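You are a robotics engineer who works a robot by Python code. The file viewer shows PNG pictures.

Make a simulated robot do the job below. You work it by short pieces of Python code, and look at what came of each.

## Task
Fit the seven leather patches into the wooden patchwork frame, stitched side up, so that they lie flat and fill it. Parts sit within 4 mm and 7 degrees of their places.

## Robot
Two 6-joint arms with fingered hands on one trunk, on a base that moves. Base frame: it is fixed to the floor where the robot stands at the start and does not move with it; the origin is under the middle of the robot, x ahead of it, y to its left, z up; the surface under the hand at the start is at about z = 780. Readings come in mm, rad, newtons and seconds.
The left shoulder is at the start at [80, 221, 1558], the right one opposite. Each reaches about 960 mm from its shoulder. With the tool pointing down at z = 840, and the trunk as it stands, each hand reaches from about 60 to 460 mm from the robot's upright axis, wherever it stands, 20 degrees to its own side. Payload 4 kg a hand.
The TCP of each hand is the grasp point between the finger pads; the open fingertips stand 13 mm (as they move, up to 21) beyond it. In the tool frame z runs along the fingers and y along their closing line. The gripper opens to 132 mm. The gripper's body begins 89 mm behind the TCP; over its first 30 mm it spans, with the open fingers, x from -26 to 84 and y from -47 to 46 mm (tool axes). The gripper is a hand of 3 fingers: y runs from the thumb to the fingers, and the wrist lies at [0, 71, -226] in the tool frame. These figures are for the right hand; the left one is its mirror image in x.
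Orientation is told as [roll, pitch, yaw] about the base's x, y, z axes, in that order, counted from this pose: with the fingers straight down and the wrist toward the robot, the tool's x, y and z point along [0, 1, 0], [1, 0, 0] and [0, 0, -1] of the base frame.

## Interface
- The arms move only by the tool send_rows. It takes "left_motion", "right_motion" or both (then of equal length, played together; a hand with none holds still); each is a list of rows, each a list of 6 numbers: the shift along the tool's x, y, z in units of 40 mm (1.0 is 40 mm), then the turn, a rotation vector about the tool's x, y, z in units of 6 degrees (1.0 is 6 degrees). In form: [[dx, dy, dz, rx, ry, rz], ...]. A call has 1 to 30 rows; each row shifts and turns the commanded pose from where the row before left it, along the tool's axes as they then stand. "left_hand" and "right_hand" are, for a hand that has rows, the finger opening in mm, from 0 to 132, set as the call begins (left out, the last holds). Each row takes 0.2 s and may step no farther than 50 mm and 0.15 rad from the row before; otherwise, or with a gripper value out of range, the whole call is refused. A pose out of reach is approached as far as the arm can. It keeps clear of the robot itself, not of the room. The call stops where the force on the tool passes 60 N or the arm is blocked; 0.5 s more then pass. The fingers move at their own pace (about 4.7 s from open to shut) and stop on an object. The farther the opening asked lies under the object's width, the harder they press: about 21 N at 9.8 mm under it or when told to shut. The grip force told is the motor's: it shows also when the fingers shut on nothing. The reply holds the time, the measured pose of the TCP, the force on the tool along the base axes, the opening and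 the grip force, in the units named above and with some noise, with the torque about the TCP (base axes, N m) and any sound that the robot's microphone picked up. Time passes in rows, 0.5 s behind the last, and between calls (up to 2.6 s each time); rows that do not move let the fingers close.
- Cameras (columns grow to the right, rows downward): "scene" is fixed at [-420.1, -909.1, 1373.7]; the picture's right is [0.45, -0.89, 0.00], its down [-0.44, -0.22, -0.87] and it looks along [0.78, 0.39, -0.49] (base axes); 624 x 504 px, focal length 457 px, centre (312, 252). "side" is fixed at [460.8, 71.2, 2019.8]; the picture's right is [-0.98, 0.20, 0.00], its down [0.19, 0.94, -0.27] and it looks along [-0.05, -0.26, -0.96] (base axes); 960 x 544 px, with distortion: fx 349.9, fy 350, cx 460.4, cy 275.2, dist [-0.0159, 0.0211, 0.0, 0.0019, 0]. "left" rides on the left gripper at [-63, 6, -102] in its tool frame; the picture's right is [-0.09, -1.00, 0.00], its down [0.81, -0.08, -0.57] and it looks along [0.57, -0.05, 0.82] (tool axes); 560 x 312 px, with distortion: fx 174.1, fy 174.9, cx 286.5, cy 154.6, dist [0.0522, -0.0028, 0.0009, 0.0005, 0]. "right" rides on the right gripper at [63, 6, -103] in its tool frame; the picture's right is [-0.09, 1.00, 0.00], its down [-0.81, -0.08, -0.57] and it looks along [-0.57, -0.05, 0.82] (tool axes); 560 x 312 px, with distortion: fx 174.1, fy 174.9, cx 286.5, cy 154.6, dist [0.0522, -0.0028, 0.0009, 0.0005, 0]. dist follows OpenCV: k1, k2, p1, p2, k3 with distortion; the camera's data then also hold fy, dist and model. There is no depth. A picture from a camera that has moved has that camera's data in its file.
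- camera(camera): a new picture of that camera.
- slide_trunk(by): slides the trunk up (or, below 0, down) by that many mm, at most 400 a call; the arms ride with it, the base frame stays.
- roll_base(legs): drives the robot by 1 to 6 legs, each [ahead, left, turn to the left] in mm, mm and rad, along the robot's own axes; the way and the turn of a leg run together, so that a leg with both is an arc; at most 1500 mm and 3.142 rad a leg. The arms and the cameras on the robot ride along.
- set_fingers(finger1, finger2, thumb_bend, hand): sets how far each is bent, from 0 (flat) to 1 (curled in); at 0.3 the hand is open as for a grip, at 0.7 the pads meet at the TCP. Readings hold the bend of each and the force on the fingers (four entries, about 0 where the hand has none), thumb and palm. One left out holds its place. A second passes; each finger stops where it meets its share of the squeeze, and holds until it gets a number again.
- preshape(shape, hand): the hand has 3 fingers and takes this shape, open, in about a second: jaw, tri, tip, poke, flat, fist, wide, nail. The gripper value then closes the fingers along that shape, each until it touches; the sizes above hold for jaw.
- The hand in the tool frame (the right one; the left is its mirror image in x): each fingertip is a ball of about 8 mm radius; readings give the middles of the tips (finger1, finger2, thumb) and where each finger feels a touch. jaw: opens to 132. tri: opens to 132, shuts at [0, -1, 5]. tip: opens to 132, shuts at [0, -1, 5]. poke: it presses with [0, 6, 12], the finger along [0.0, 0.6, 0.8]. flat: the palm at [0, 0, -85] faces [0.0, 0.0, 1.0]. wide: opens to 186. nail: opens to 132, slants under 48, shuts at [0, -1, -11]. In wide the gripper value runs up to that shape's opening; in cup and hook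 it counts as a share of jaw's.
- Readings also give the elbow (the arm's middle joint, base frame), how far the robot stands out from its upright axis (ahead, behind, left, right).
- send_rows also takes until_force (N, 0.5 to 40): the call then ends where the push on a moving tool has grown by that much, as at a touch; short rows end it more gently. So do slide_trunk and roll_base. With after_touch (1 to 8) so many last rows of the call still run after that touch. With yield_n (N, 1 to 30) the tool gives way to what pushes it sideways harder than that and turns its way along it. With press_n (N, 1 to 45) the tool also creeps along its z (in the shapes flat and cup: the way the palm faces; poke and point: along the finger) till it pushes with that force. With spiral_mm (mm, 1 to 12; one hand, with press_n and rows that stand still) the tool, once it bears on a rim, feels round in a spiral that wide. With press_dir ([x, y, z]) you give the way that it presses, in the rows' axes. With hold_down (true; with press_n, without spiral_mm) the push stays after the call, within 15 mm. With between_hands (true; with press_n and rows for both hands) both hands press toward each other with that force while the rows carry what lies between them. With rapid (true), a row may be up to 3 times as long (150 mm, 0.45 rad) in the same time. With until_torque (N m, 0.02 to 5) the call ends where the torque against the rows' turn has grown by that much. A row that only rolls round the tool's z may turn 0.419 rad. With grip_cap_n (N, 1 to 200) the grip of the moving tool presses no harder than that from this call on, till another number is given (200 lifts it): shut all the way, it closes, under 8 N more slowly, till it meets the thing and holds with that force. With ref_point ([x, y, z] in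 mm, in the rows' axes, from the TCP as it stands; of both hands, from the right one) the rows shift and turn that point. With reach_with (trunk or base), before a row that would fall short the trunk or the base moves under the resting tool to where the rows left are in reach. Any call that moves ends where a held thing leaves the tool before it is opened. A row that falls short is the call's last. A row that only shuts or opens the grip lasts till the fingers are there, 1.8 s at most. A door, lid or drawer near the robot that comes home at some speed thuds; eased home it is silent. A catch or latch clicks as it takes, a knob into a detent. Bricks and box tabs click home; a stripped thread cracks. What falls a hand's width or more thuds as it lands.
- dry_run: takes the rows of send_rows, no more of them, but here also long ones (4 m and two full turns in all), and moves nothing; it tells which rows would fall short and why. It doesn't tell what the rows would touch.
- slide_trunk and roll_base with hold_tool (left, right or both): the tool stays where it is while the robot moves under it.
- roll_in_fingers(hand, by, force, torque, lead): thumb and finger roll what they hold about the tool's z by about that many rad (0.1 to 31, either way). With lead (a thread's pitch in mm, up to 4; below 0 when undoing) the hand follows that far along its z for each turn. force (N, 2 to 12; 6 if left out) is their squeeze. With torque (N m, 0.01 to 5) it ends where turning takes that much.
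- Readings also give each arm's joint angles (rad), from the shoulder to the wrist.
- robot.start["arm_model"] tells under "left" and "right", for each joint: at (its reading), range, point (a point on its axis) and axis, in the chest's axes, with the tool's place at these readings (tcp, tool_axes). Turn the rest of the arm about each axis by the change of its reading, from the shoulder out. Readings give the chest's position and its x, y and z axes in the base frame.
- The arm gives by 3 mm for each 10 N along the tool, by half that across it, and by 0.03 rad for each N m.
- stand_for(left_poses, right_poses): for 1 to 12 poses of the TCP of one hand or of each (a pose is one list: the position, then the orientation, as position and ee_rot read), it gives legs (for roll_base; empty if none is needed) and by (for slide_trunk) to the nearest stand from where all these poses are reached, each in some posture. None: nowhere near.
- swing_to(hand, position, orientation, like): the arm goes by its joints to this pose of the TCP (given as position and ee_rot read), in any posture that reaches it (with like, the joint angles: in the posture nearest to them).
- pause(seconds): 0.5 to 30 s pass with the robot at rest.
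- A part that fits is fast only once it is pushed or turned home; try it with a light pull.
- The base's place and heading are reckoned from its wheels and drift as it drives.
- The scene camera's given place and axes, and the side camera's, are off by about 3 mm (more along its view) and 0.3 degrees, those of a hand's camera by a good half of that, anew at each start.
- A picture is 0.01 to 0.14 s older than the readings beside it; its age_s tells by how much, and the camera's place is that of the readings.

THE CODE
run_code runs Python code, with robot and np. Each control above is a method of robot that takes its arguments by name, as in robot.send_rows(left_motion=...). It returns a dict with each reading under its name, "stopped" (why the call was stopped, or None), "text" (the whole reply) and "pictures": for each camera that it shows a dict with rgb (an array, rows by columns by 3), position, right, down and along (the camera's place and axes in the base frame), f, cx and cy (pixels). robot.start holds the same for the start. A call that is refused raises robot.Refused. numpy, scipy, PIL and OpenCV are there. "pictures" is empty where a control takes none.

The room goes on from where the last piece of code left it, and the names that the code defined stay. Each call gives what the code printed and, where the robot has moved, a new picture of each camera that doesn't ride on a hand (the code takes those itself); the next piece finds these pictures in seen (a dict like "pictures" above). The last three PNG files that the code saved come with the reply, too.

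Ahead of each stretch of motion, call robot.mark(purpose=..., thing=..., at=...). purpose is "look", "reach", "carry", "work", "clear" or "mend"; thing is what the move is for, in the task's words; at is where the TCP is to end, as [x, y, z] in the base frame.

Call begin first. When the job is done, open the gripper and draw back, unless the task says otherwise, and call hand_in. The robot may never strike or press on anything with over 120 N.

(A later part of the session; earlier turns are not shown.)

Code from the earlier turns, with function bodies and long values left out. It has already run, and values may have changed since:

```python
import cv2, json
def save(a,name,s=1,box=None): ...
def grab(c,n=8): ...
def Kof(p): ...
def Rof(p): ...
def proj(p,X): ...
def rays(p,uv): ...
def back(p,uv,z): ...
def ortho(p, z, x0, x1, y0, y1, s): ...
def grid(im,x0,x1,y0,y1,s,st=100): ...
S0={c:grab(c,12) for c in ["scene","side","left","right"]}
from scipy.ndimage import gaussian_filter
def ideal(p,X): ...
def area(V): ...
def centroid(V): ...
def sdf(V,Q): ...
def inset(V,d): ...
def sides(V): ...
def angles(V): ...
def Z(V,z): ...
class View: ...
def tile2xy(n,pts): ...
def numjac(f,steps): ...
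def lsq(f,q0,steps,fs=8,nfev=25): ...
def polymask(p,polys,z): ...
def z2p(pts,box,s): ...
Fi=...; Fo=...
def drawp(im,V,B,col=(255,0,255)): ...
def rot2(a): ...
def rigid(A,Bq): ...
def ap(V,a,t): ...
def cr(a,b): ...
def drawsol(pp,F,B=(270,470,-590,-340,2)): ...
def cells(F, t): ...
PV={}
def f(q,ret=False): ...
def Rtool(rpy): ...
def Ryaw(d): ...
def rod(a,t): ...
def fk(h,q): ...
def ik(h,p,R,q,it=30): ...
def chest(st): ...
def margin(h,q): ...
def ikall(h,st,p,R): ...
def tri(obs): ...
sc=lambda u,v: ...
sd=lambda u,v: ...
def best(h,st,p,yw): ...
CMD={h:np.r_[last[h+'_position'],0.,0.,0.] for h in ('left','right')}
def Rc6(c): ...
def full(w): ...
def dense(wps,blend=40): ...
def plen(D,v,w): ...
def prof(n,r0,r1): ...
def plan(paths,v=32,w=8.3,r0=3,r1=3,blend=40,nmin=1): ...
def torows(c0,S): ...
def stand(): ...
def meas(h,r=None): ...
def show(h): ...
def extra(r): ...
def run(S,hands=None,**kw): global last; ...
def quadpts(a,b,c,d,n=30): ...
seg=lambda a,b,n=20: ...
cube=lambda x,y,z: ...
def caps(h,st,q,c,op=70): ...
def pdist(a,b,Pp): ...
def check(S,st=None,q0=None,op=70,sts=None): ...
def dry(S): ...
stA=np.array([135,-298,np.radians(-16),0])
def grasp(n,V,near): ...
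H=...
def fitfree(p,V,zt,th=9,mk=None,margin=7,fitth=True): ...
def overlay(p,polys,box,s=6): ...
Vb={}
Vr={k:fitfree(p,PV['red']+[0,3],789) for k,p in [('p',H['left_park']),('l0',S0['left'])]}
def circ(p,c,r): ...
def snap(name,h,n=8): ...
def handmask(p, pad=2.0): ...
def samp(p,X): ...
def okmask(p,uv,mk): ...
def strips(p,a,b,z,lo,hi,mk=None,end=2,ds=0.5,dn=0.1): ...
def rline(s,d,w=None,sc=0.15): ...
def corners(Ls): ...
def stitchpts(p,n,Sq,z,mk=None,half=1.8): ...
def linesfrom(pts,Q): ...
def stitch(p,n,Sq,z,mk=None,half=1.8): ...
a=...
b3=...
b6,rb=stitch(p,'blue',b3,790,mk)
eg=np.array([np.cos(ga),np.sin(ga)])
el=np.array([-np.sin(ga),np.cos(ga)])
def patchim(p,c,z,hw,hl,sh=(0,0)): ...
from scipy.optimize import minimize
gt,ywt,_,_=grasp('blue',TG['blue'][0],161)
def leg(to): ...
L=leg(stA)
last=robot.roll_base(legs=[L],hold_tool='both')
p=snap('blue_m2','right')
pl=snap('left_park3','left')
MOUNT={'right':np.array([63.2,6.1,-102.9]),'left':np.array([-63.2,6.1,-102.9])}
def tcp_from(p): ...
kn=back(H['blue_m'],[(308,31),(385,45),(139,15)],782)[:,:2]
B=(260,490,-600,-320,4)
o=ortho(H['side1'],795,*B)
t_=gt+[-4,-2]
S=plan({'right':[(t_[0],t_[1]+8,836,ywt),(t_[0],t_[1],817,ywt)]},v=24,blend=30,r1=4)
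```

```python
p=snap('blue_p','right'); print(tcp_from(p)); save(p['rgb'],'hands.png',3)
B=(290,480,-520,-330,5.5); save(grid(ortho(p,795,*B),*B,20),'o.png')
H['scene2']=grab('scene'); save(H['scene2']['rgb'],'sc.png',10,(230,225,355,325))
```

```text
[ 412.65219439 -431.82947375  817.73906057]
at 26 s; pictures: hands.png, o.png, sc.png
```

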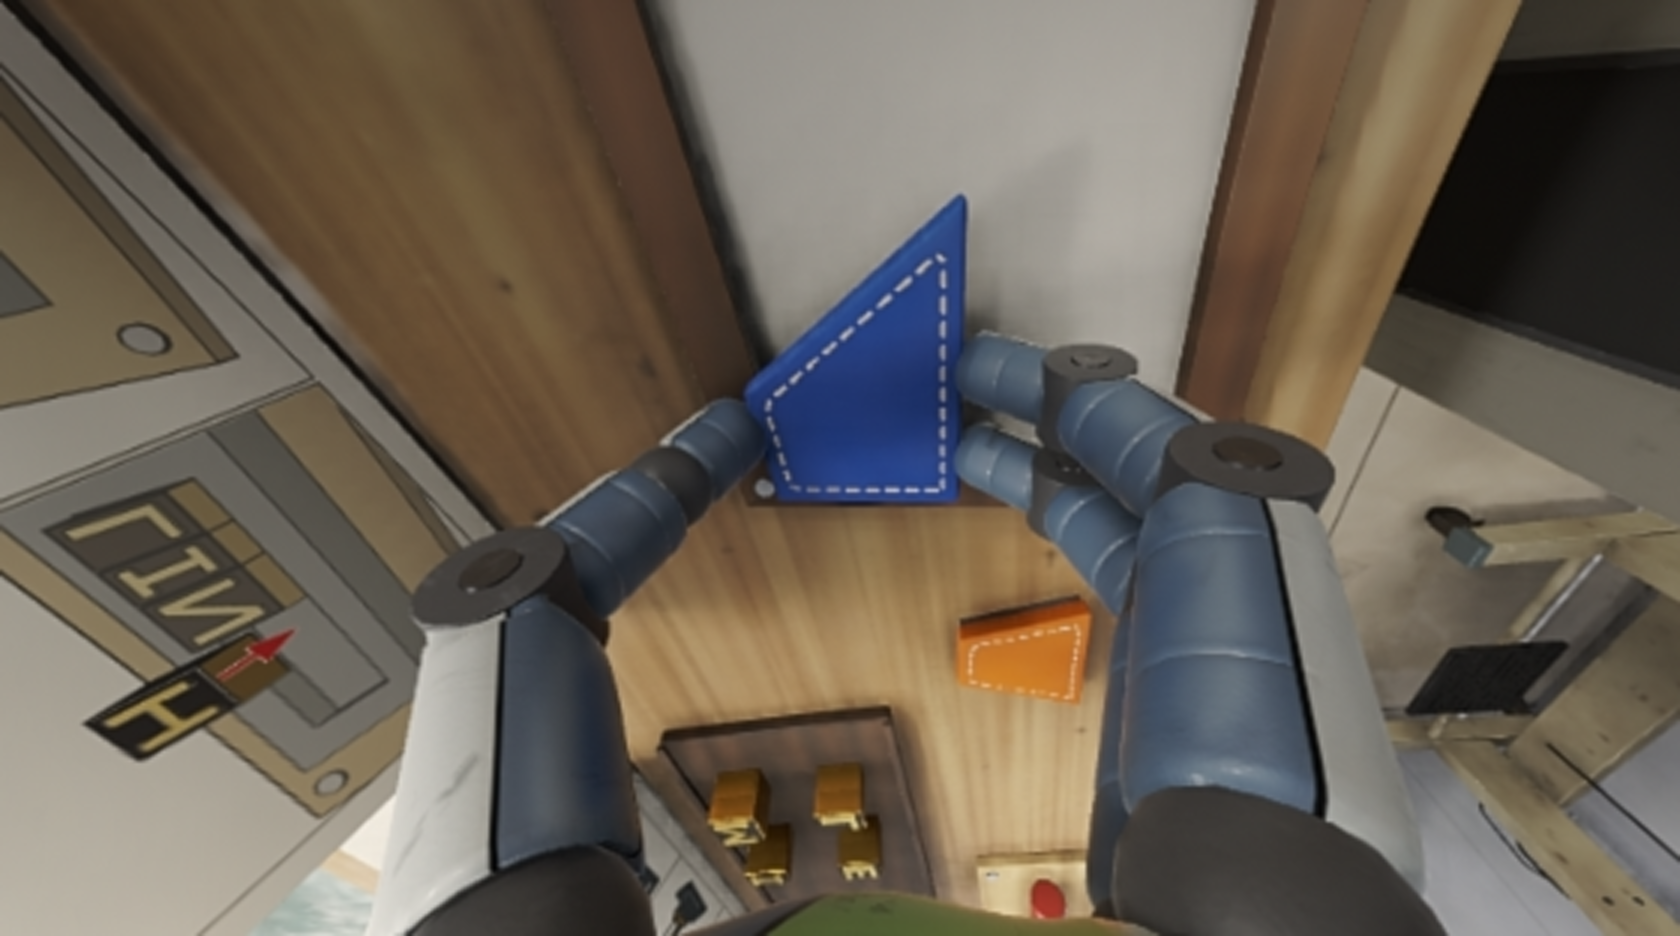

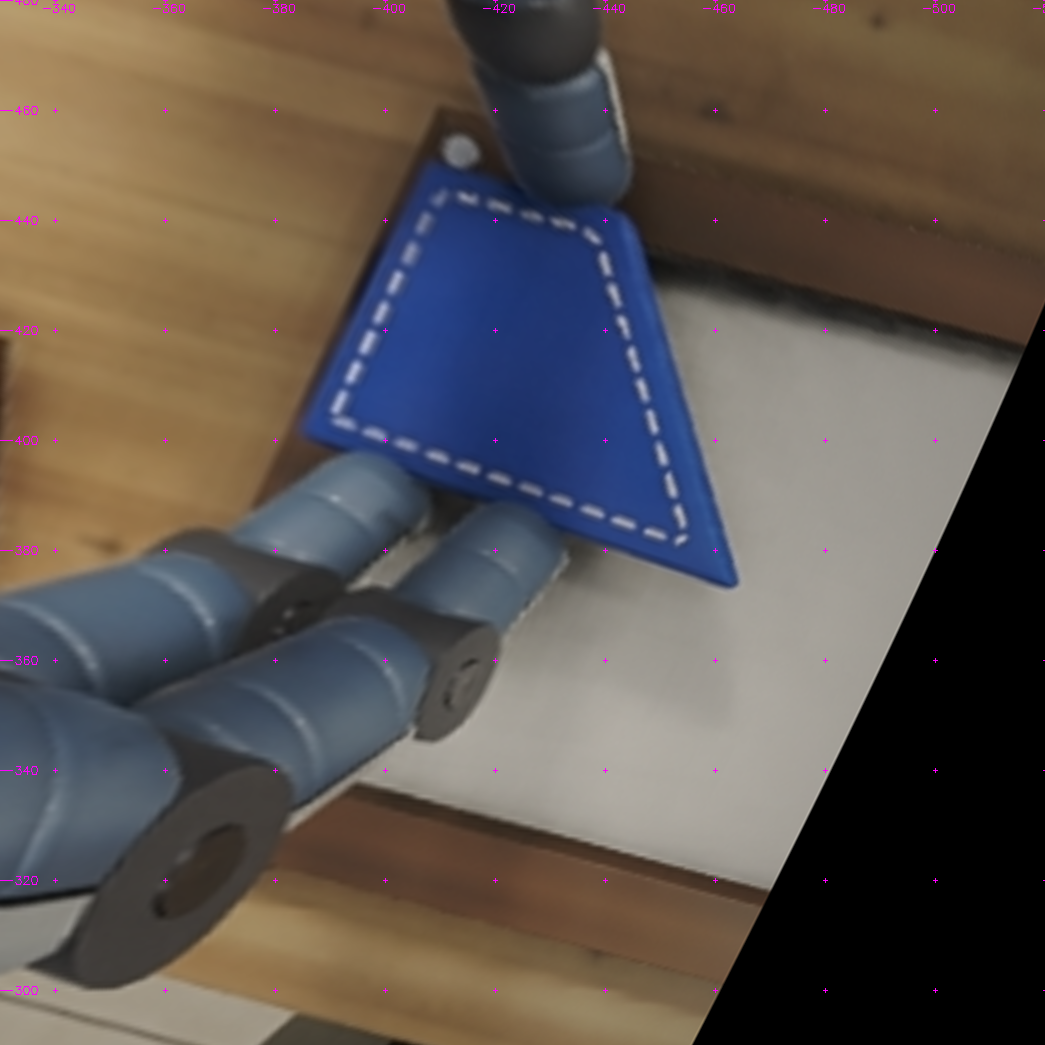

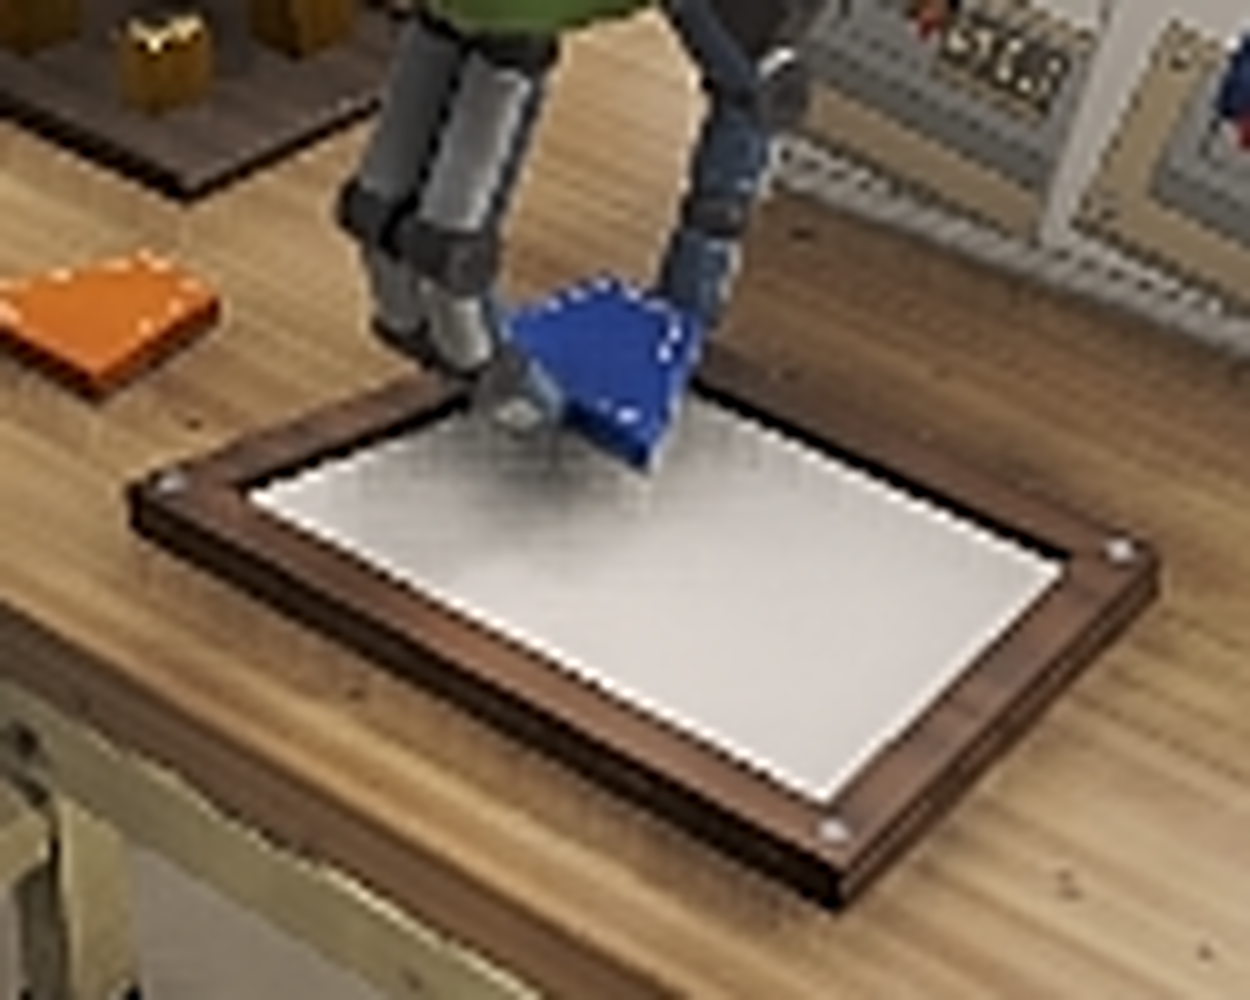

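```python
def profile(p,a,b,z,lo,hi,mk=None,end=3):
    s,t,I,e,n=strips(p,a,b,z,lo,hi,mk,end=end)
    if len(s)<4: return None
    X=a+e*s.mean(); tau=(p['position'][:2]-X-n*4)@n/(p['position'][2]-z)
    return t,I.mean(0),tau,I
def plotprof(pr,title,W=420,Hh=230):
    im=np.full((Hh,W,3),255,np.uint8)
    if pr is not None:
        t,m,tau,I=pr; X=(t-t[0])/(t[-1]-t[0])*(W-1)
        for k in range(int(np.ceil(t[0])),int(t[-1])+1):
            x=int((k-t[0])/(t[-1]-t[0])*(W-1)); cv2.line(im,(x,0),(x,Hh),(220,220,220),1)
            if k%2==0: cv2.putText(im,str(k),(x-3,Hh-2),0,0.35,(0,0,0),1)
        for k,c in enumerate([(255,0,0),(0,160,0),(0,0,255)]):
            cv2.polylines(im,[np.round(np.c_[X,Hh-12-m[:,k]*0.8]*16).astype(np.int32)],False,c,1,cv2.LINE_AA,4)
        im[14:30]=cv2.resize(np.clip(m[None],0,255).astype(np.uint8),(W,16)); title+=' tau %.2f'%tau
    cv2.putText(im,title,(3,11),0,0.42,(0,0,0),1); im[:,-1]=0; return im
def tolevel(p,Q,z0,z1): return back(p,proj(p,Z(Q,z0)),z1)[:,:2]
ZT=793.
items=[]
for k,Q in [('blue_g',b3),('blue_h',tolevel(H['blue_h'],a if a.shape==(4,2) else inset(Vb['h'],3.85),794,790)),('right0',np.array([[409.99,-119.0],[397.35,-175.36],[443.02,-155.36],[446.64,-130.7]]))]:
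    p=H[k]; Q,rm=stitch(p,'blue',tolevel(p,Q,790,ZT),ZT,handmask(p)); items.append((k,'blue',Q,ZT))
p=H['left_park2']; Q,rm=stitch(p,'red',tolevel(p,inset(Vr['p'],4.1),789,ZT),ZT); items.append(('left_park2','red',Q,ZT))
p=H['blue_p']; Qo=back(p,z2p([(1072,695),(1079,627),(970,646),(969,684)],(0,0),3),ZT)[:,:2]; Qo,rm=stitch(p,'orange',Qo,ZT); items.append(('blue_p','orange',Qo,ZT)); print(Qo.round(1),PV['orange'].round(1))
rows=[]
for k,n,Q,z in items:
    p=H[k]; print(k,n,sides(Q).round(2),angles(Q).round(1)); rows.append(np.hstack([plotprof(profile(p,Q[i],Q[(i+1)%4],z,-2,14 if n!='orange' else 24,handmask(p)),f'{k} {n} e{i}') for i in range(4)]))
save(np.vstack(rows),'o.png')
```

```text
[[ 392.5 -263. ]
 [ 379.4 -307. ]
 [ 420.3 -311.5]
 [ 427.8 -289.1]] [[ 389.7 -251.3]
 [ 372.5 -306.7]
 [ 420.8 -312.9]
 [ 430.4 -283.5]]
blue_g blue [57.47 49.62 24.82 38.31] [ 84.8  53.9 121.7  99.6]
blue_h blue [56.72 48.81 24.51 37.77] [ 85.1  53.5 122.7  98.8]
right0 blue [57.24 49.19 24.55 38.04] [ 84.4  53.8 122.   99.8]
left_park2 red [19.65 55.79 34.5  53.62] [ 80.  115.5  68.6  95.9]
blue_p orange [45.96 41.14 23.54 43.95] [ 70.   79.7 102.3 108. ]
at 26 s; pictures: o.png
```

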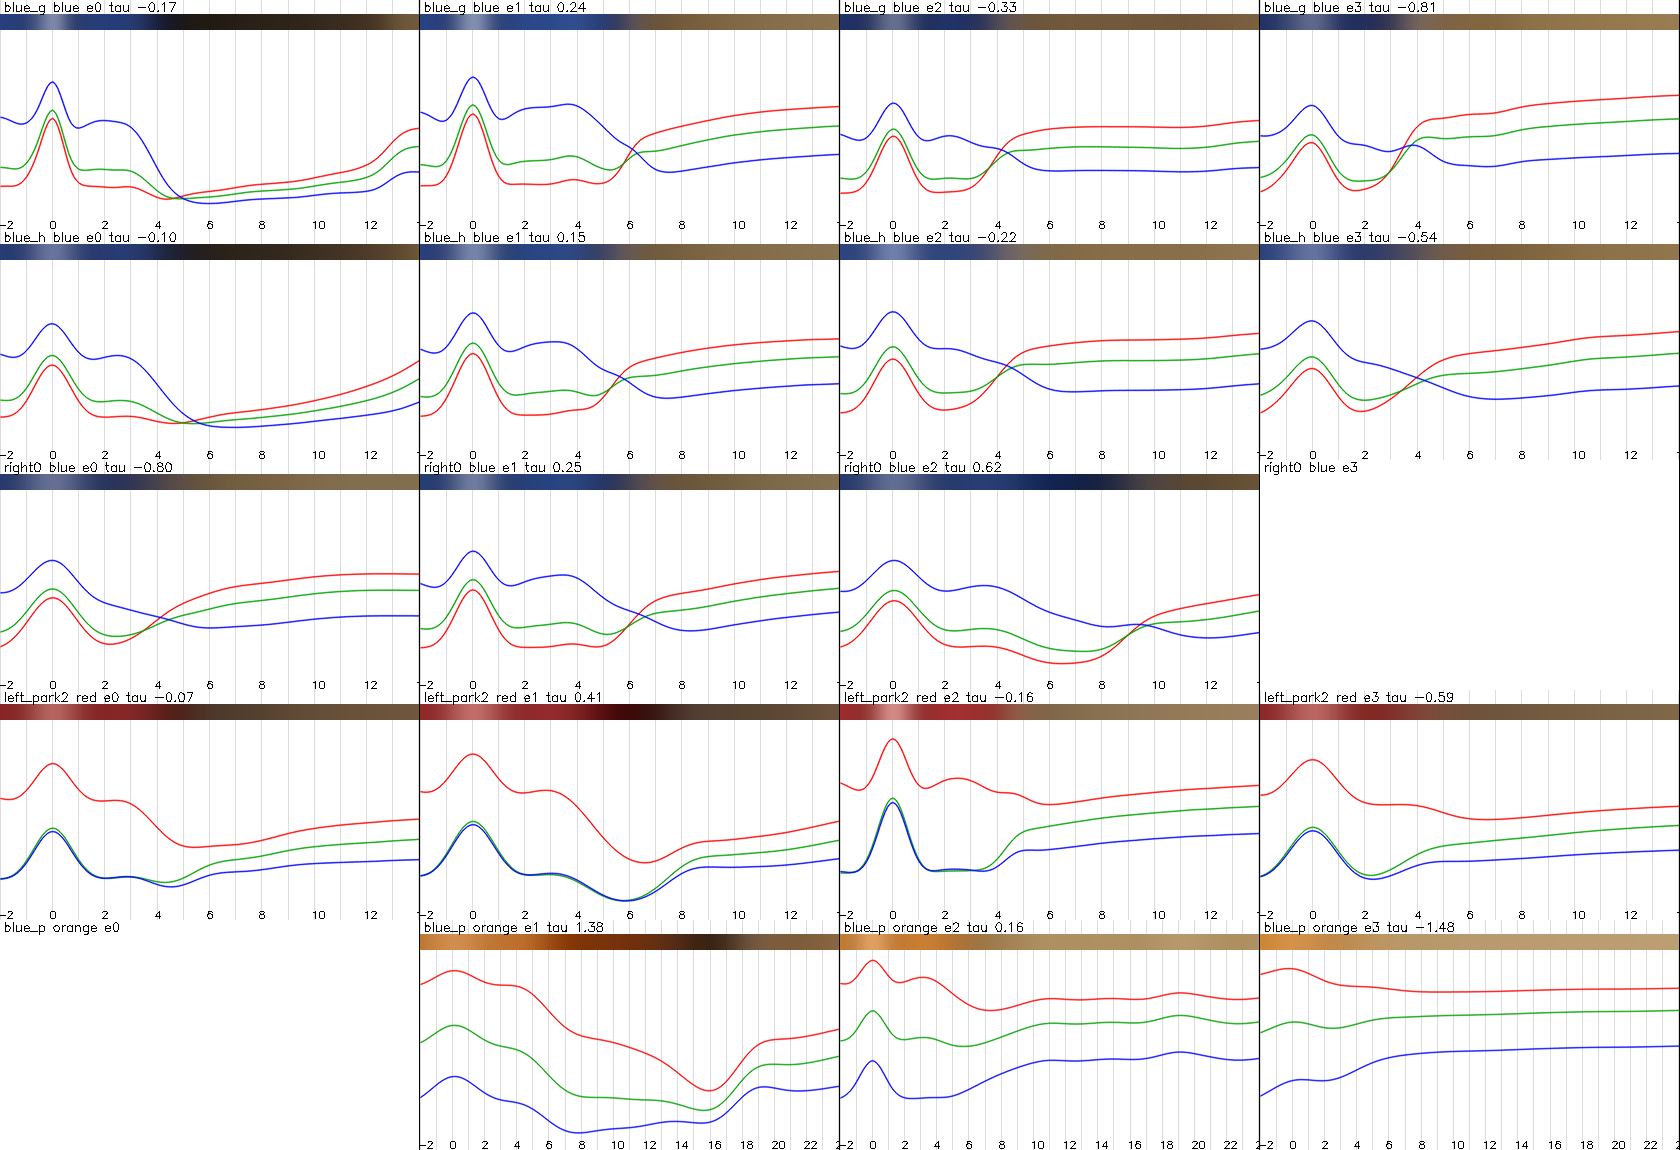

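```python
def blob(p,xy,z,r=7,sign=1,w=(0,0,1)):
    xy=np.array(xy,float)
    for it in range(4):
        a=np.arange(-r,r+.01,0.25); X,Y=np.meshgrid(xy[0]+a,xy[1]+a,indexing='ij'); I,_=samp(p,np.stack([X,Y,np.full_like(X,z)],-1)); g_=sign*(I@np.array(w,float))
        m=np.hypot(X-xy[0],Y-xy[1])<r; lo=np.percentile(g_[m],30); hi=np.percentile(g_[m],97); ww=np.clip((g_-lo)/(hi-lo)-0.35,0,0.35)*m
        xy=np.array([(ww*X).sum(),(ww*Y).sum()])/ww.sum()
    return xy
sc0=np.array([(335,-356.7),(280,-559.5),(409.3,-569),(451.2,-411)])
Ss=np.array([blob(H['side1'],c,793,6) for c in sc0+[0,-1]]); print(Ss.round(2).tolist(),sides(Ss).round(2),angles(Ss).round(2))
Sc=np.array([blob(S0['scene'],c,793,6) for c in back(S0['scene'],z2p([(268,335),(932,682),(1220,400),(710,164)],(220,240),10),793)[:,:2]]); print(Sc.round(2).tolist(),sides(Sc).round(2),angles(Sc).round(2))
p=H['blue_p']; mk=handmask(p); print(blob(p,(453,-412),793,5))
Qb=back(p,proj(H['blue_c'],Z(b6,790)),814.5)[:,:2]; Qb,rm=stitch(p,'blue',Qb,814.5,mk); print(Qb.round(2).tolist(),sides(Qb).round(2),angles(Qb).round(2),rm)
def prismmask(p,V,zt,pad=1.5,th=10):
    m=np.ones(p['rgb'].shape[:2],np.uint8); W=inset(V,-pad); uv=proj(p,np.vstack([Z(W,zt),Z(W,zt-th)])); cv2.fillConvexPoly(m,cv2.convexHull(np.round(uv).astype(np.int32)),0); return m>0
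mk2=mk&prismmask(p,inset(Qb,-4.2),814.5,0.3)
F1=inset(Ss,9)+[0,-0.5]
rows=[plotprof(profile(p,F1[i],F1[(i+1)%4],792,lo,hi,mk2),f'e{i}',800,300) for i,lo,hi in [(0,-8,24),(2,-8,24),(3,14,24)]]
save(np.vstack(rows),'o.png'); print(F1.round(2),sides(F1))
B=(290,480,-520,-330,5.5); o=ortho(p,792,*B); o=np.clip(255*(o/255.)**0.6,0,255).astype(np.uint8); drawp(o,F1,B); drawp(o,inset(F1,-16),B); save(o,'o2.png')
```

```text
[[334.79, -357.63], [279.73, -559.78], [409.23, -570.58], [450.96, -412.22]] [209.5  129.94 163.77 128.36] [ 80.07  79.53 100.   100.4 ]
[[341.59, -348.55], [289.35, -554.04], [418.89, -564.33], [461.92, -404.04]] [212.03 129.95 165.96 132.5 ] [ 79.51  80.27 100.49  99.73]
[ 452.43032001 -412.03980862]
[[401.08, -405.61], [381.63, -460.59], [429.9, -446.28], [436.26, -422.02]] [58.32 50.34 25.08 38.81] [ 84.48  54.   121.21 100.31] [0.02, 0.04, 0.09, 0.02]
[[ 340.65 -370.84]
 [ 291.26 -552.21]
 [ 402.45 -561.48]
 [ 440.35 -417.68]] [187.97583387 111.57635372 148.71446315 110.15003777]
at 26 s; pictures: o.png, o2.png
```

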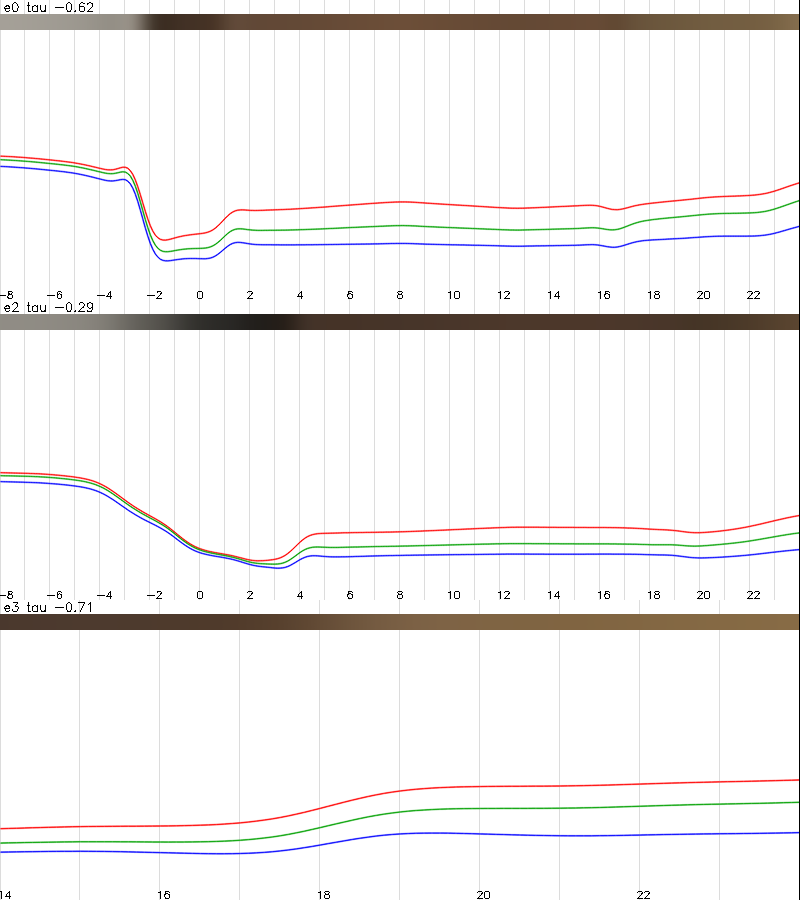

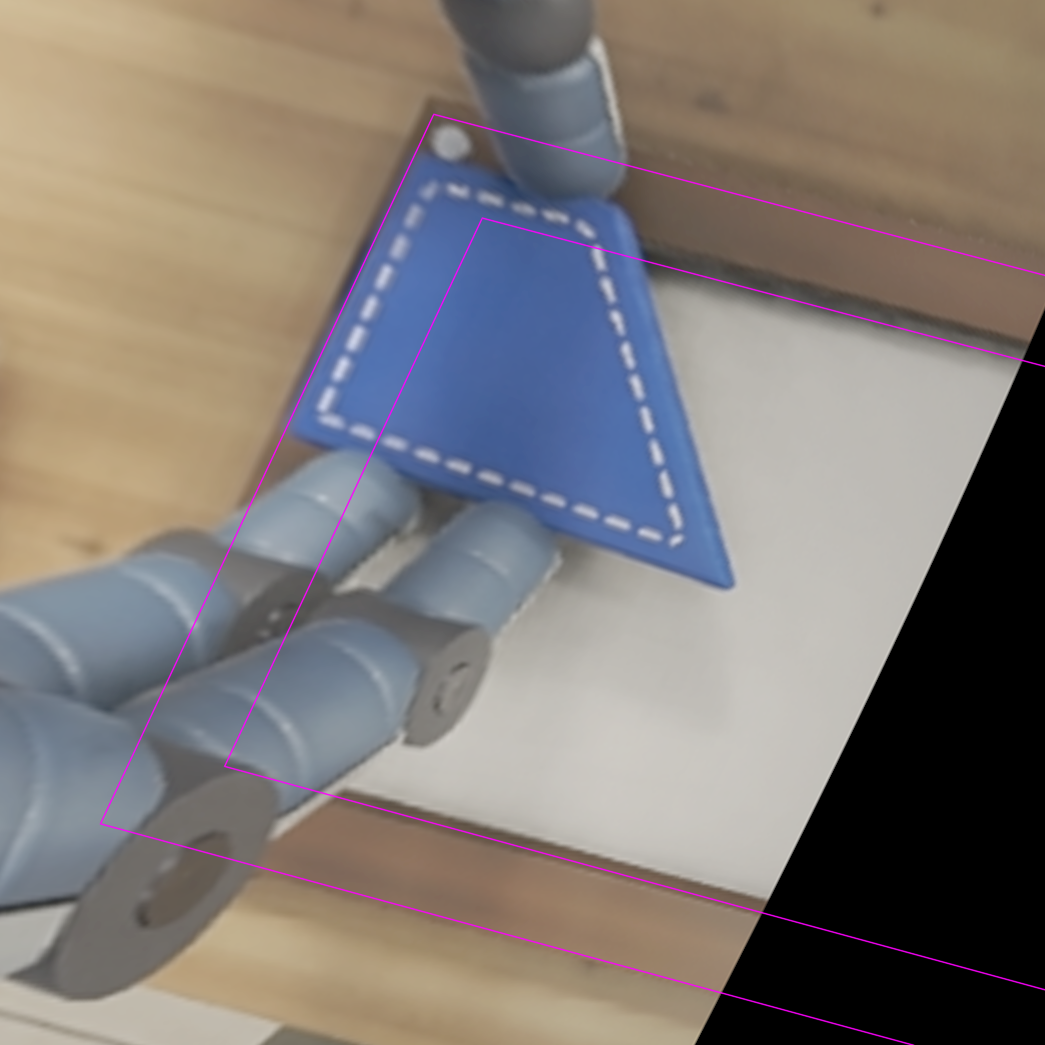

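```python
def edgepts(p,a,b,z,sign,mk=None,half=1.6,w=(1,1,.3),end=3,minamp=0.012):
    s,t,I,e,nn=strips(p,a,b,z,-half-.3,half+.3,mk,end=end)
    if len(s)<8: return np.zeros((0,2))
    g=I@np.array(w,float)/sum(w); out=[]
    for grp in np.split(np.arange(len(s)),np.where(np.diff(s)>0.6)[0]+1):
        for j in range(0,len(grp)-5,6):
            ii=grp[j:j+6]; m=g[ii].mean(0); d=sign*np.gradient(gaussian_filter(m,2,mode='nearest'))[3:-3]; k=d.argmax()
            if 0<k<len(d)-1 and d[k]*10/m.mean()>minamp*5:
                tt=t[3:-3][k]+0.1*0.5*(d[k-1]-d[k+1])/(d[k-1]-2*d[k]+d[k+1]-1e-12); out.append(a+e*s[ii].mean()+nn*tt)
    return np.array(out).reshape(-1,2)
def lineinfo(pts,a,b):
    e=(b-a)/np.linalg.norm(b-a); nn=np.array([e[1],-e[0]]); s=(pts-a)@e; d=(pts-a)@nn; c=rline(s,d)
    return dict(n=len(s),s=(round(s.min()),round(s.max())),d=np.polyval(c,[s.min(),s.max()]).round(2).tolist(),ang=round(float(np.degrees(np.arctan2(e[1],e[0])-c[0])),2),mad=round(float(np.median(np.abs(d-np.polyval(c,s)))),2)),(a+nn*c[1],e+nn*c[0])
zr=793.
F2=tolevel(p,inset(F1,[-0.9,0,-3.85,-2.2]),792,zr); O2=inset(F2,-15.8); LN={}
for nm,Q,i,sg in [('near in',F2,0,1),('far in',F2,2,1),('left out',O2,3,1),('near floor',inset(F2,3.2),0,-1)]:
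    pts=edgepts(p,Q[i],Q[(i+1)%4],zr,sg,mk2); info,LN[nm]=lineinfo(pts,Q[i],Q[(i+1)%4]); print(nm,info)
def dline(L,X): e=L[1]/np.linalg.norm(L[1]); return -(X-L[0])@np.array([e[1],-e[0]])
for zb in (814.5,815.5):
    Vh=inset(tolevel(p,Qb,814.5,zb),-4.2); print(zb,Vh.round(1).tolist(),'far gaps',dline(LN['far in'],Vh[[2,3]]).round(2),'left gaps',(dline(LN['left out'],Vh[[3,0]])-15.8).round(2))
```

```text
numpy/_core/fromnumeric.py:3860: RuntimeWarning: Mean of empty slice.
  return _methods._mean(a, axis=axis, dtype=dtype,
numpy/_core/_methods.py:144: RuntimeWarning: invalid value encountered in scalar divide
  ret = ret.dtype.type(ret / rcount)
Traceback (most recent call last):
  File "code31", line 18, in <module>
    pts=edgepts(p,Q[i],Q[(i+1)%4],zr,sg,mk2); info,LN[nm]=lineinfo(pts,Q[i],Q[(i+1)%4]); print(nm,info)
                                                          ~~~~~~~~^^^^^^^^^^^^^^^^^^^^^
  File "code31", line 13, in lineinfo
    e=(b-a)/np.linalg.norm(b-a); nn=np.array([e[1],-e[0]]); s=(pts-a)@e; d=(pts-a)@nn; c=rline(s,d)
                                                                                         ~~~~~^^^^^
  File "code19", line 18, in rline
    r=d-np.polyval(c,s); c=np.polyfit(s,d,1,w=np.sqrt(w/(1+(r/(sc*k))**2)))
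                           ~~~~~~~~~~^^^^^^^^^^^^^^^^^^^^^^^^^^^^^^^^^^^^^^
TypeError: expected non-empty vector for x
at 26 s; pictures: none, as the robot has not moved
```

```python
s,t,I,e,nn=strips(p,F2[0],F2[1],zr,-1.9,1.9,mk2,end=3); print(len(s),I.mean((0,2)).round(0), F2.round(1), sum)
```

```text
121 [145. 145. 145. 145. 145. 145. 145. 145. 145. 145. 145. 145. 145. 145. 145. 146. 146. 146. 146. 146. 146. 146. 146. 146. 146. 146. 146. 146. 146. 146. 146. 146. 146. 147. 147. 147. 147. 147. 147.] [[ 340.8 -369.2]
 [ 512.1 -739.1]
 [ 406.2 -561.2]
 [ 444.  -417.7]] <built-in function sum>
at 26 s; pictures: none, as the robot has not moved
```

```python
def tolevel(p,Q,z0,z1):
    C=p['position']; return C[:2]+(np.asarray(Q)-C[:2])*(C[2]-z1)/(C[2]-z0)
F2=tolevel(p,inset(F1,[-0.9,0,-3.85,-2.2]),792,zr); O2=inset(F2,-15.8); LN={}
for nm,Q,i,sg in [('near in',F2,0,1),('far in',F2,2,1),('left out',O2,3,1),('near floor',inset(F2,3.2),0,-1)]:
    pts=edgepts(p,Q[i],Q[(i+1)%4],zr,sg,mk2); info,LN[nm]=lineinfo(pts,Q[i],Q[(i+1)%4]); print(nm,info)
def dline(L,X): e=L[1]/np.linalg.norm(L[1]); return -(X-L[0])@np.array([e[1],-e[0]])
for zb in (814.5,815.5):
    Vh=inset(tolevel(p,Qb,814.5,zb),-4.2); print(zb,Vh.round(1).tolist(),'far gaps',dline(LN['far in'],Vh[[2,3]]).round(2),'left gaps',(dline(LN['left out'],Vh[[3,0]])-15.8).round(2))
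print([round(float(np.degrees(np.arctan2(*(Vh[(i+1)%4]-Vh[i])[::-1]))),2) for i in range(4)])
```

```text
near in {'n': 20, 's': (41, 98), 'd': [0.33, -0.19], 'ang': -104.71, 'mad': 0.05}
far in {'n': 23, 's': (48, 114), 'd': [-0.11, 0.14], 'ang': 75.02, 'mad': 0.04}
left out {'n': 4, 's': (4, 73), 'd': [0.18, -0.01], 'ang': 154.99, 'mad': 0.0}
near floor {'n': 20, 's': (40, 97), 'd': [0.22, -0.14], 'ang': -104.87, 'mad': 0.04}
814.5 [[398.7, -399.8], [374.9, -467.0], [433.4, -449.6], [441.2, -419.7]] far gaps [2.32 2.47] left gaps [3.11 3.11]
815.5 [[398.5, -400.6], [375.0, -467.2], [432.9, -450.0], [440.7, -420.3]] far gaps [2.61 2.76] left gaps [3.88 3.89]
[-109.49, 16.51, 75.3, 154.99]
at 26 s; pictures: none, as the robot has not moved
```

```python
def descend(h,dxy,dyaw,z_slow,z_end,step=0.6,force=1.8,nfast=None):
    c0=CMD[h].copy(); c1=c0.copy(); c1[:2]+=dxy; c1[3]+=dyaw; c1[2]=z_slow
    dz=c0[2]-z_slow; n=nfast or max(3,int(np.ceil(dz/5))+1); u=np.cumsum(prof(n,1,2)); u/=u[-1]
    rows=[]
    for x in u:
        c=c0+(c1-c0)*min(1,x/0.85); c[2]=c0[2]-dz*x; rows.append(c)
    for z in np.arange(z_slow-step,z_end-1e-6,-step):
        c=c1.copy(); c[2]=z; rows.append(c)
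    r=run({h:np.array(rows[:30])},until_force=force)
    if r['stopped']:
        z=CMD[h][2]; CMD[h]=c1.copy(); CMD[h][2]=z
    return r
d=np.linalg.solve([[.966,-.259],[.423,.906]],[1.0,1.9]); print(d)
descend('right',d,0,810,800)
print(last.get('right_touch'))
```

```text
[1.41974688 1.43426829]
right t 28.1 stop stopped in row 9 (right hand): the force on the tool changed by as much as was asked; the commanded pose now lies on the row's line, as far along as the tool got cmd [ 412.  -431.1  808.5  160.5   -0.     0.3] meas [ 412.   -431.1   808.5   160.54   -0.03    0.25] F [0.8, 0.8, 1.1] open 44.8 gf 8.3 [4.4, 3.7, 0.0, 0.0, 9.4, 0.0] tips [[12.5, 29.5, 5.0], [-11.8, 30.1, 4.7], [-0.4, -30.8, 4.0]] q [-0.85, -0.305, 0.0, 1.52, -0.716, -0.885, -1.855]
[[11.4, 24.0, 5.0], [-11.0, 24.4, 5.2], [0.6, -26.3, 4.8]]
at 28 s; pictures: scene, side
```

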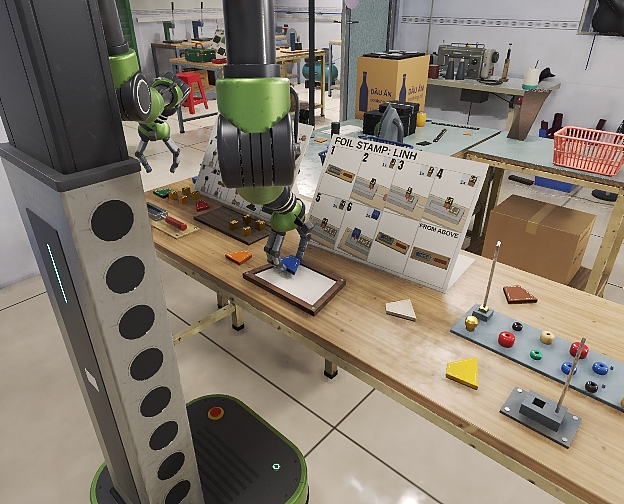

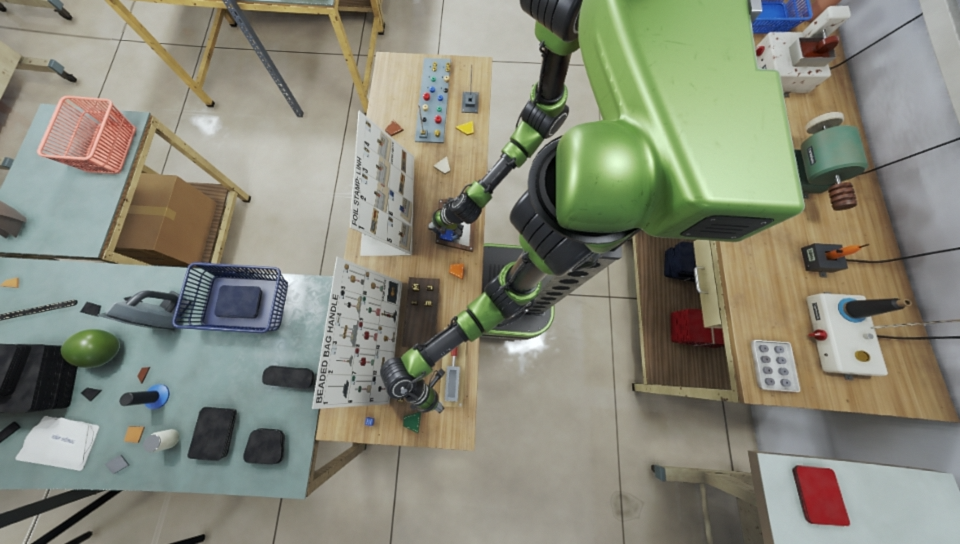

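```python
p=snap('blue_t','right'); print(tcp_from(p)); mk=handmask(p)
dzc=p['position'][2]-H['blue_p']['position'][2]; zb=815.3+dzc
Qt=back(p,proj(H['blue_p'],Z(Qb,814.5)),zb)[:,:2]; Q0=Qt.copy(); Qt,rm=stitch(p,'blue',Qt,zb,mk); print(zb,(Qt-Q0).round(2).tolist(),sides(Qt).round(2),angles(Qt).round(2),rm)
Vh=inset(Qt,-4.2); mk2=mk&prismmask(p,Vh,zb,0.3)
for nm,Q,i,sg in [('near in',F2,0,1),('far in',F2,2,1),('left out',O2,3,1),('near floor',inset(F2,3.2),0,-1)]:
    pts=edgepts(p,Q[i],Q[(i+1)%4],zr,sg,mk2,half=2.2); info,LN[nm]=lineinfo(pts,Q[i],Q[(i+1)%4]); print(nm,info)
print('far gaps',dline(LN['far in'],Vh[[2,3]]).round(2),'left gaps',(dline(LN['left out'],Vh[[3,0]])-15.8).round(2))
save(p['rgb'],'hands.png',5,(170,0,450,200))
```

```text
[ 414.24653427 -431.29812988  808.15023016]
805.7 [[-0.04, -0.0], [-0.07, 0.13], [-0.96, -0.2], [0.14, -0.01]] [57.69 49.04 25.35 38.67] [ 84.79  53.96 123.45  97.8 ] [0.01, 0.02, 0.06, 0.01]
near in {'n': 19, 's': (41, 95), 'd': [-0.81, -1.22], 'ang': -104.8, 'mad': 0.03}
far in {'n': 22, 's': (50, 113), 'd': [0.33, 0.62], 'ang': 74.97, 'mad': 0.03}
left out {'n': 25, 's': (4, 76), 'd': [-0.85, -0.78], 'ang': 154.78, 'mad': 0.03}
near floor {'n': 19, 's': (40, 94), 'd': [-1.17, -1.43], 'ang': -104.96, 'mad': 0.03}
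far gaps [2.41 1.31] left gaps [1.63 1.93]
at 28 s; pictures: hands.png
```

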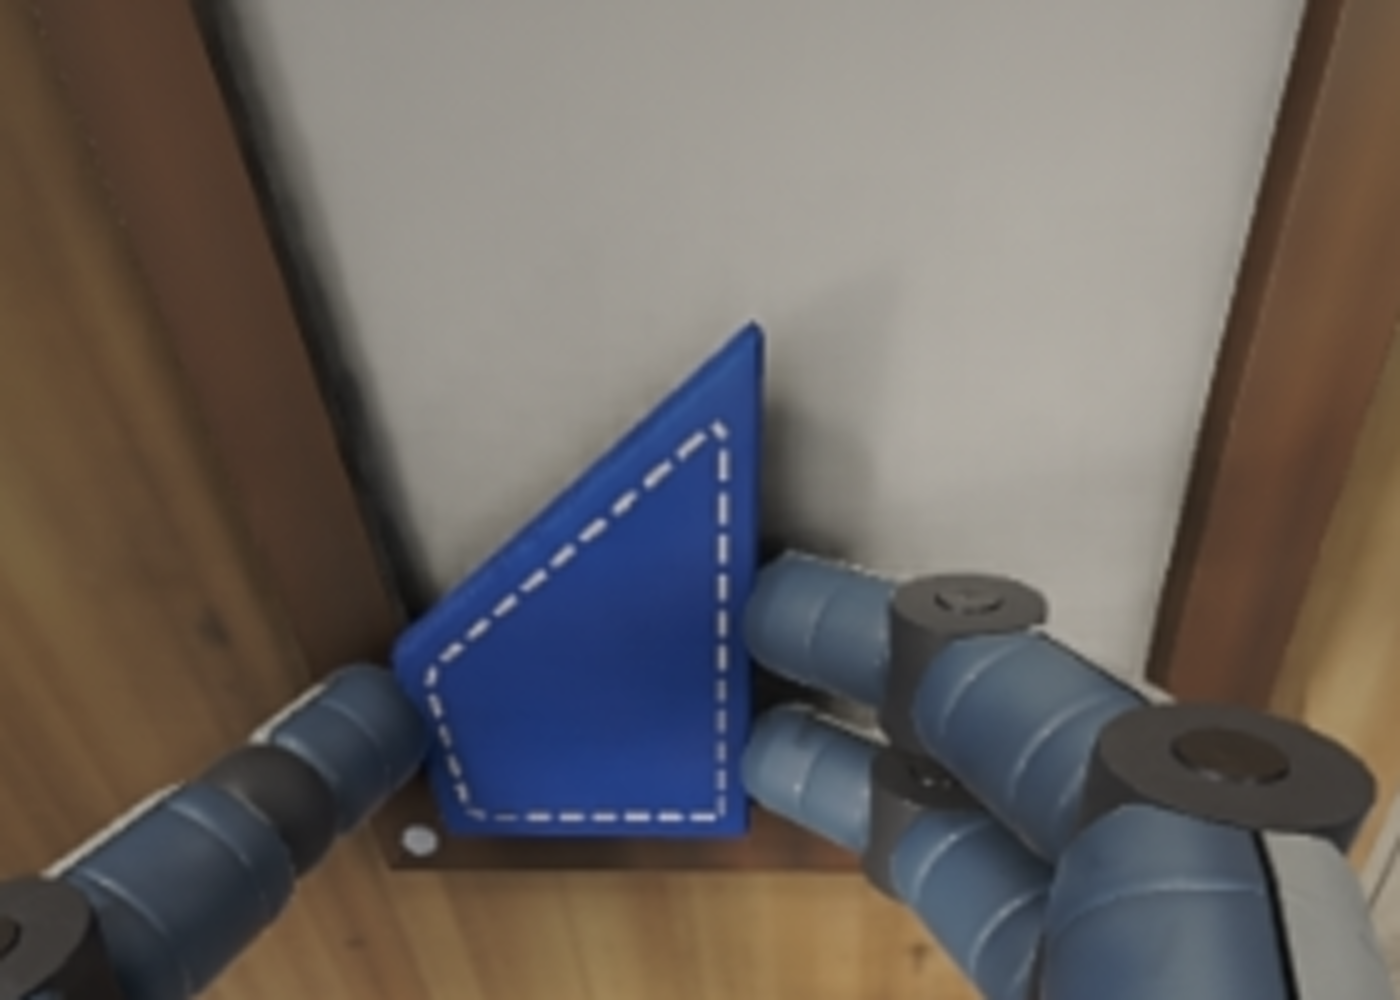

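```python
def release(h,op,n,rise=(0,0,0.5,1.5)):
    c=CMD[h].copy(); robot.mark(purpose='clear',thing=n+' leather patch',at=[float(c[0]),float(c[1]),float(c[2]+rise[-1])])
    run({h:np.array([c+[0,0,z,0,0,0] for z in rise])},{h:op})
release('right',64,'blue',(0,0.3,1.5,5,10,14,16))
```

```text
right t 30.7 stop None cmd [ 412.8 -429.7  824.5  160.2    0.     0. ] meas [ 413.3  -431.8   824.1   160.54    0.01    0.36] F [0.8, -0.6, -0.8] open 63.8 gf 0.1 [0.0, 0.0, 0.0, 0.0, 0.0, 0.0] tips [[12.0, 39.6, 4.5], [-11.8, 39.8, 5.0], [0.2, -40.5, 4.5]] q [-0.846, -0.323, 0.0, 1.583, -0.691, -0.918, -1.897]
at 31 s; pictures: scene, side
```

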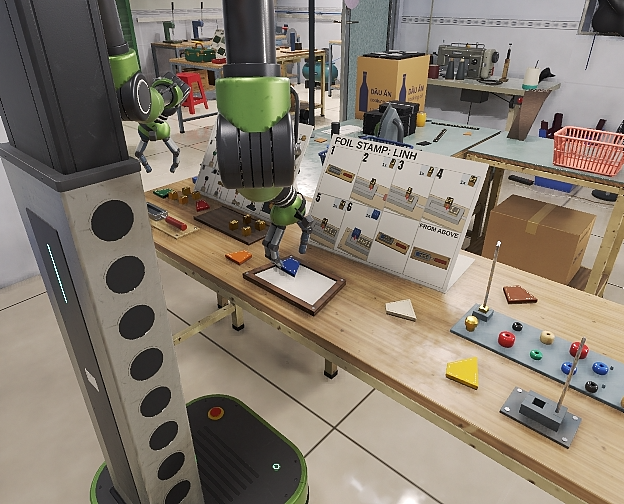

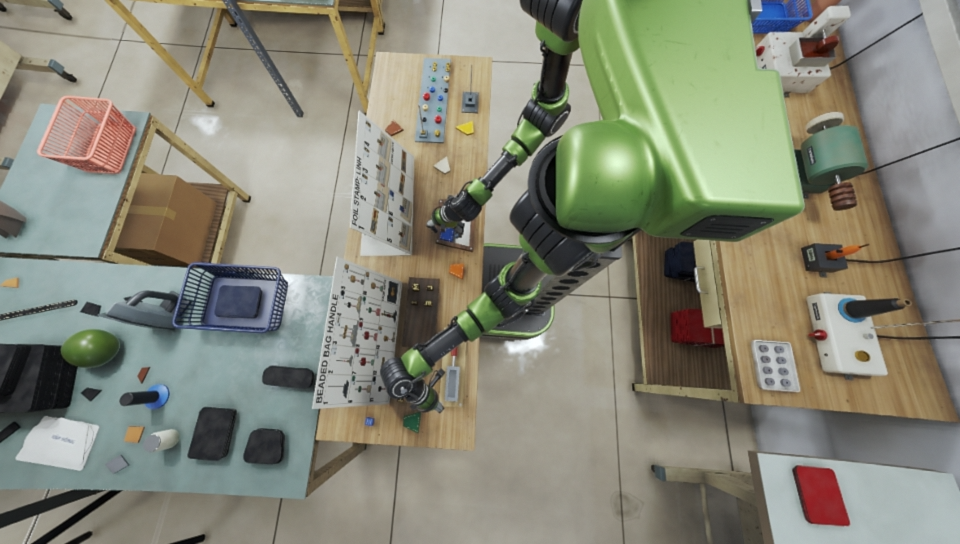

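```python
p=snap('blue_r','right'); print(tcp_from(p)); mk=handmask(p)
save(p['rgb'],'hands.png',5,(170,0,450,250))
H['scene3']=grab('scene'); save(H['scene3']['rgb'],'sc.png',10,(230,225,355,325))
zr=794.; zp=800.5
Qp,rm=stitch(p,'blue',Qt,zp,mk,half=2.5); print(Qp.round(2).tolist(),(Qp-Q0).round(2).tolist(),sides(Qp).round(2),angles(Qp).round(2),rm)
Vh=inset(Qp,-4.2); mk2=mk&prismmask(p,Vh,zp,0.3)
F3=tolevel(H['blue_p'],F2,793,zr)+[0.3,0]; O3=inset(F3,-15.7)
for nm,Q,i,sg in [('near in',F3,0,1),('far in',F3,2,1),('left out',O3,3,1),('near floor',inset(F3,3.2),0,-1)]:
    pts=edgepts(p,Q[i],Q[(i+1)%4],zr,sg,mk2,half=2.2); info,LN[nm]=lineinfo(pts,Q[i],Q[(i+1)%4]); print(nm,info)
print('far gaps',dline(LN['far in'],Vh[[2,3]]).round(2),'left gaps',(dline(LN['left out'],Vh[[3,0]])-15.7).round(2))
```

```text
[ 413.35219439 -431.92947375  823.53906057]
[[401.16, -406.61], [381.65, -460.32], [429.04, -446.22], [435.38, -422.63]] [[-1.59, -0.66], [-1.73, 0.09], [-2.27, 0.04], [-2.27, -0.43]] [57.14 49.45 24.42 37.79] [ 84.88  53.46 121.62 100.03] [0.09, 0.03, 0.09, 0.01]
near in {'n': 19, 's': (45, 99), 'd': [0.74, 0.35], 'ang': -104.82, 'mad': 0.05}
far in {'n': 22, 's': (47, 110), 'd': [-1.18, -1.01], 'ang': 75.08, 'mad': 0.02}
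left out {'n': 24, 's': (4, 79), 'd': [-1.34, -1.5], 'ang': 154.95, 'mad': 0.03}
near floor {'n': 19, 's': (41, 95), 'd': [0.81, 0.6], 'ang': -105.01, 'mad': 0.04}
far gaps [2.02 1.95] left gaps [1.96 1.93]
at 31 s; pictures: hands.png, sc.png
```

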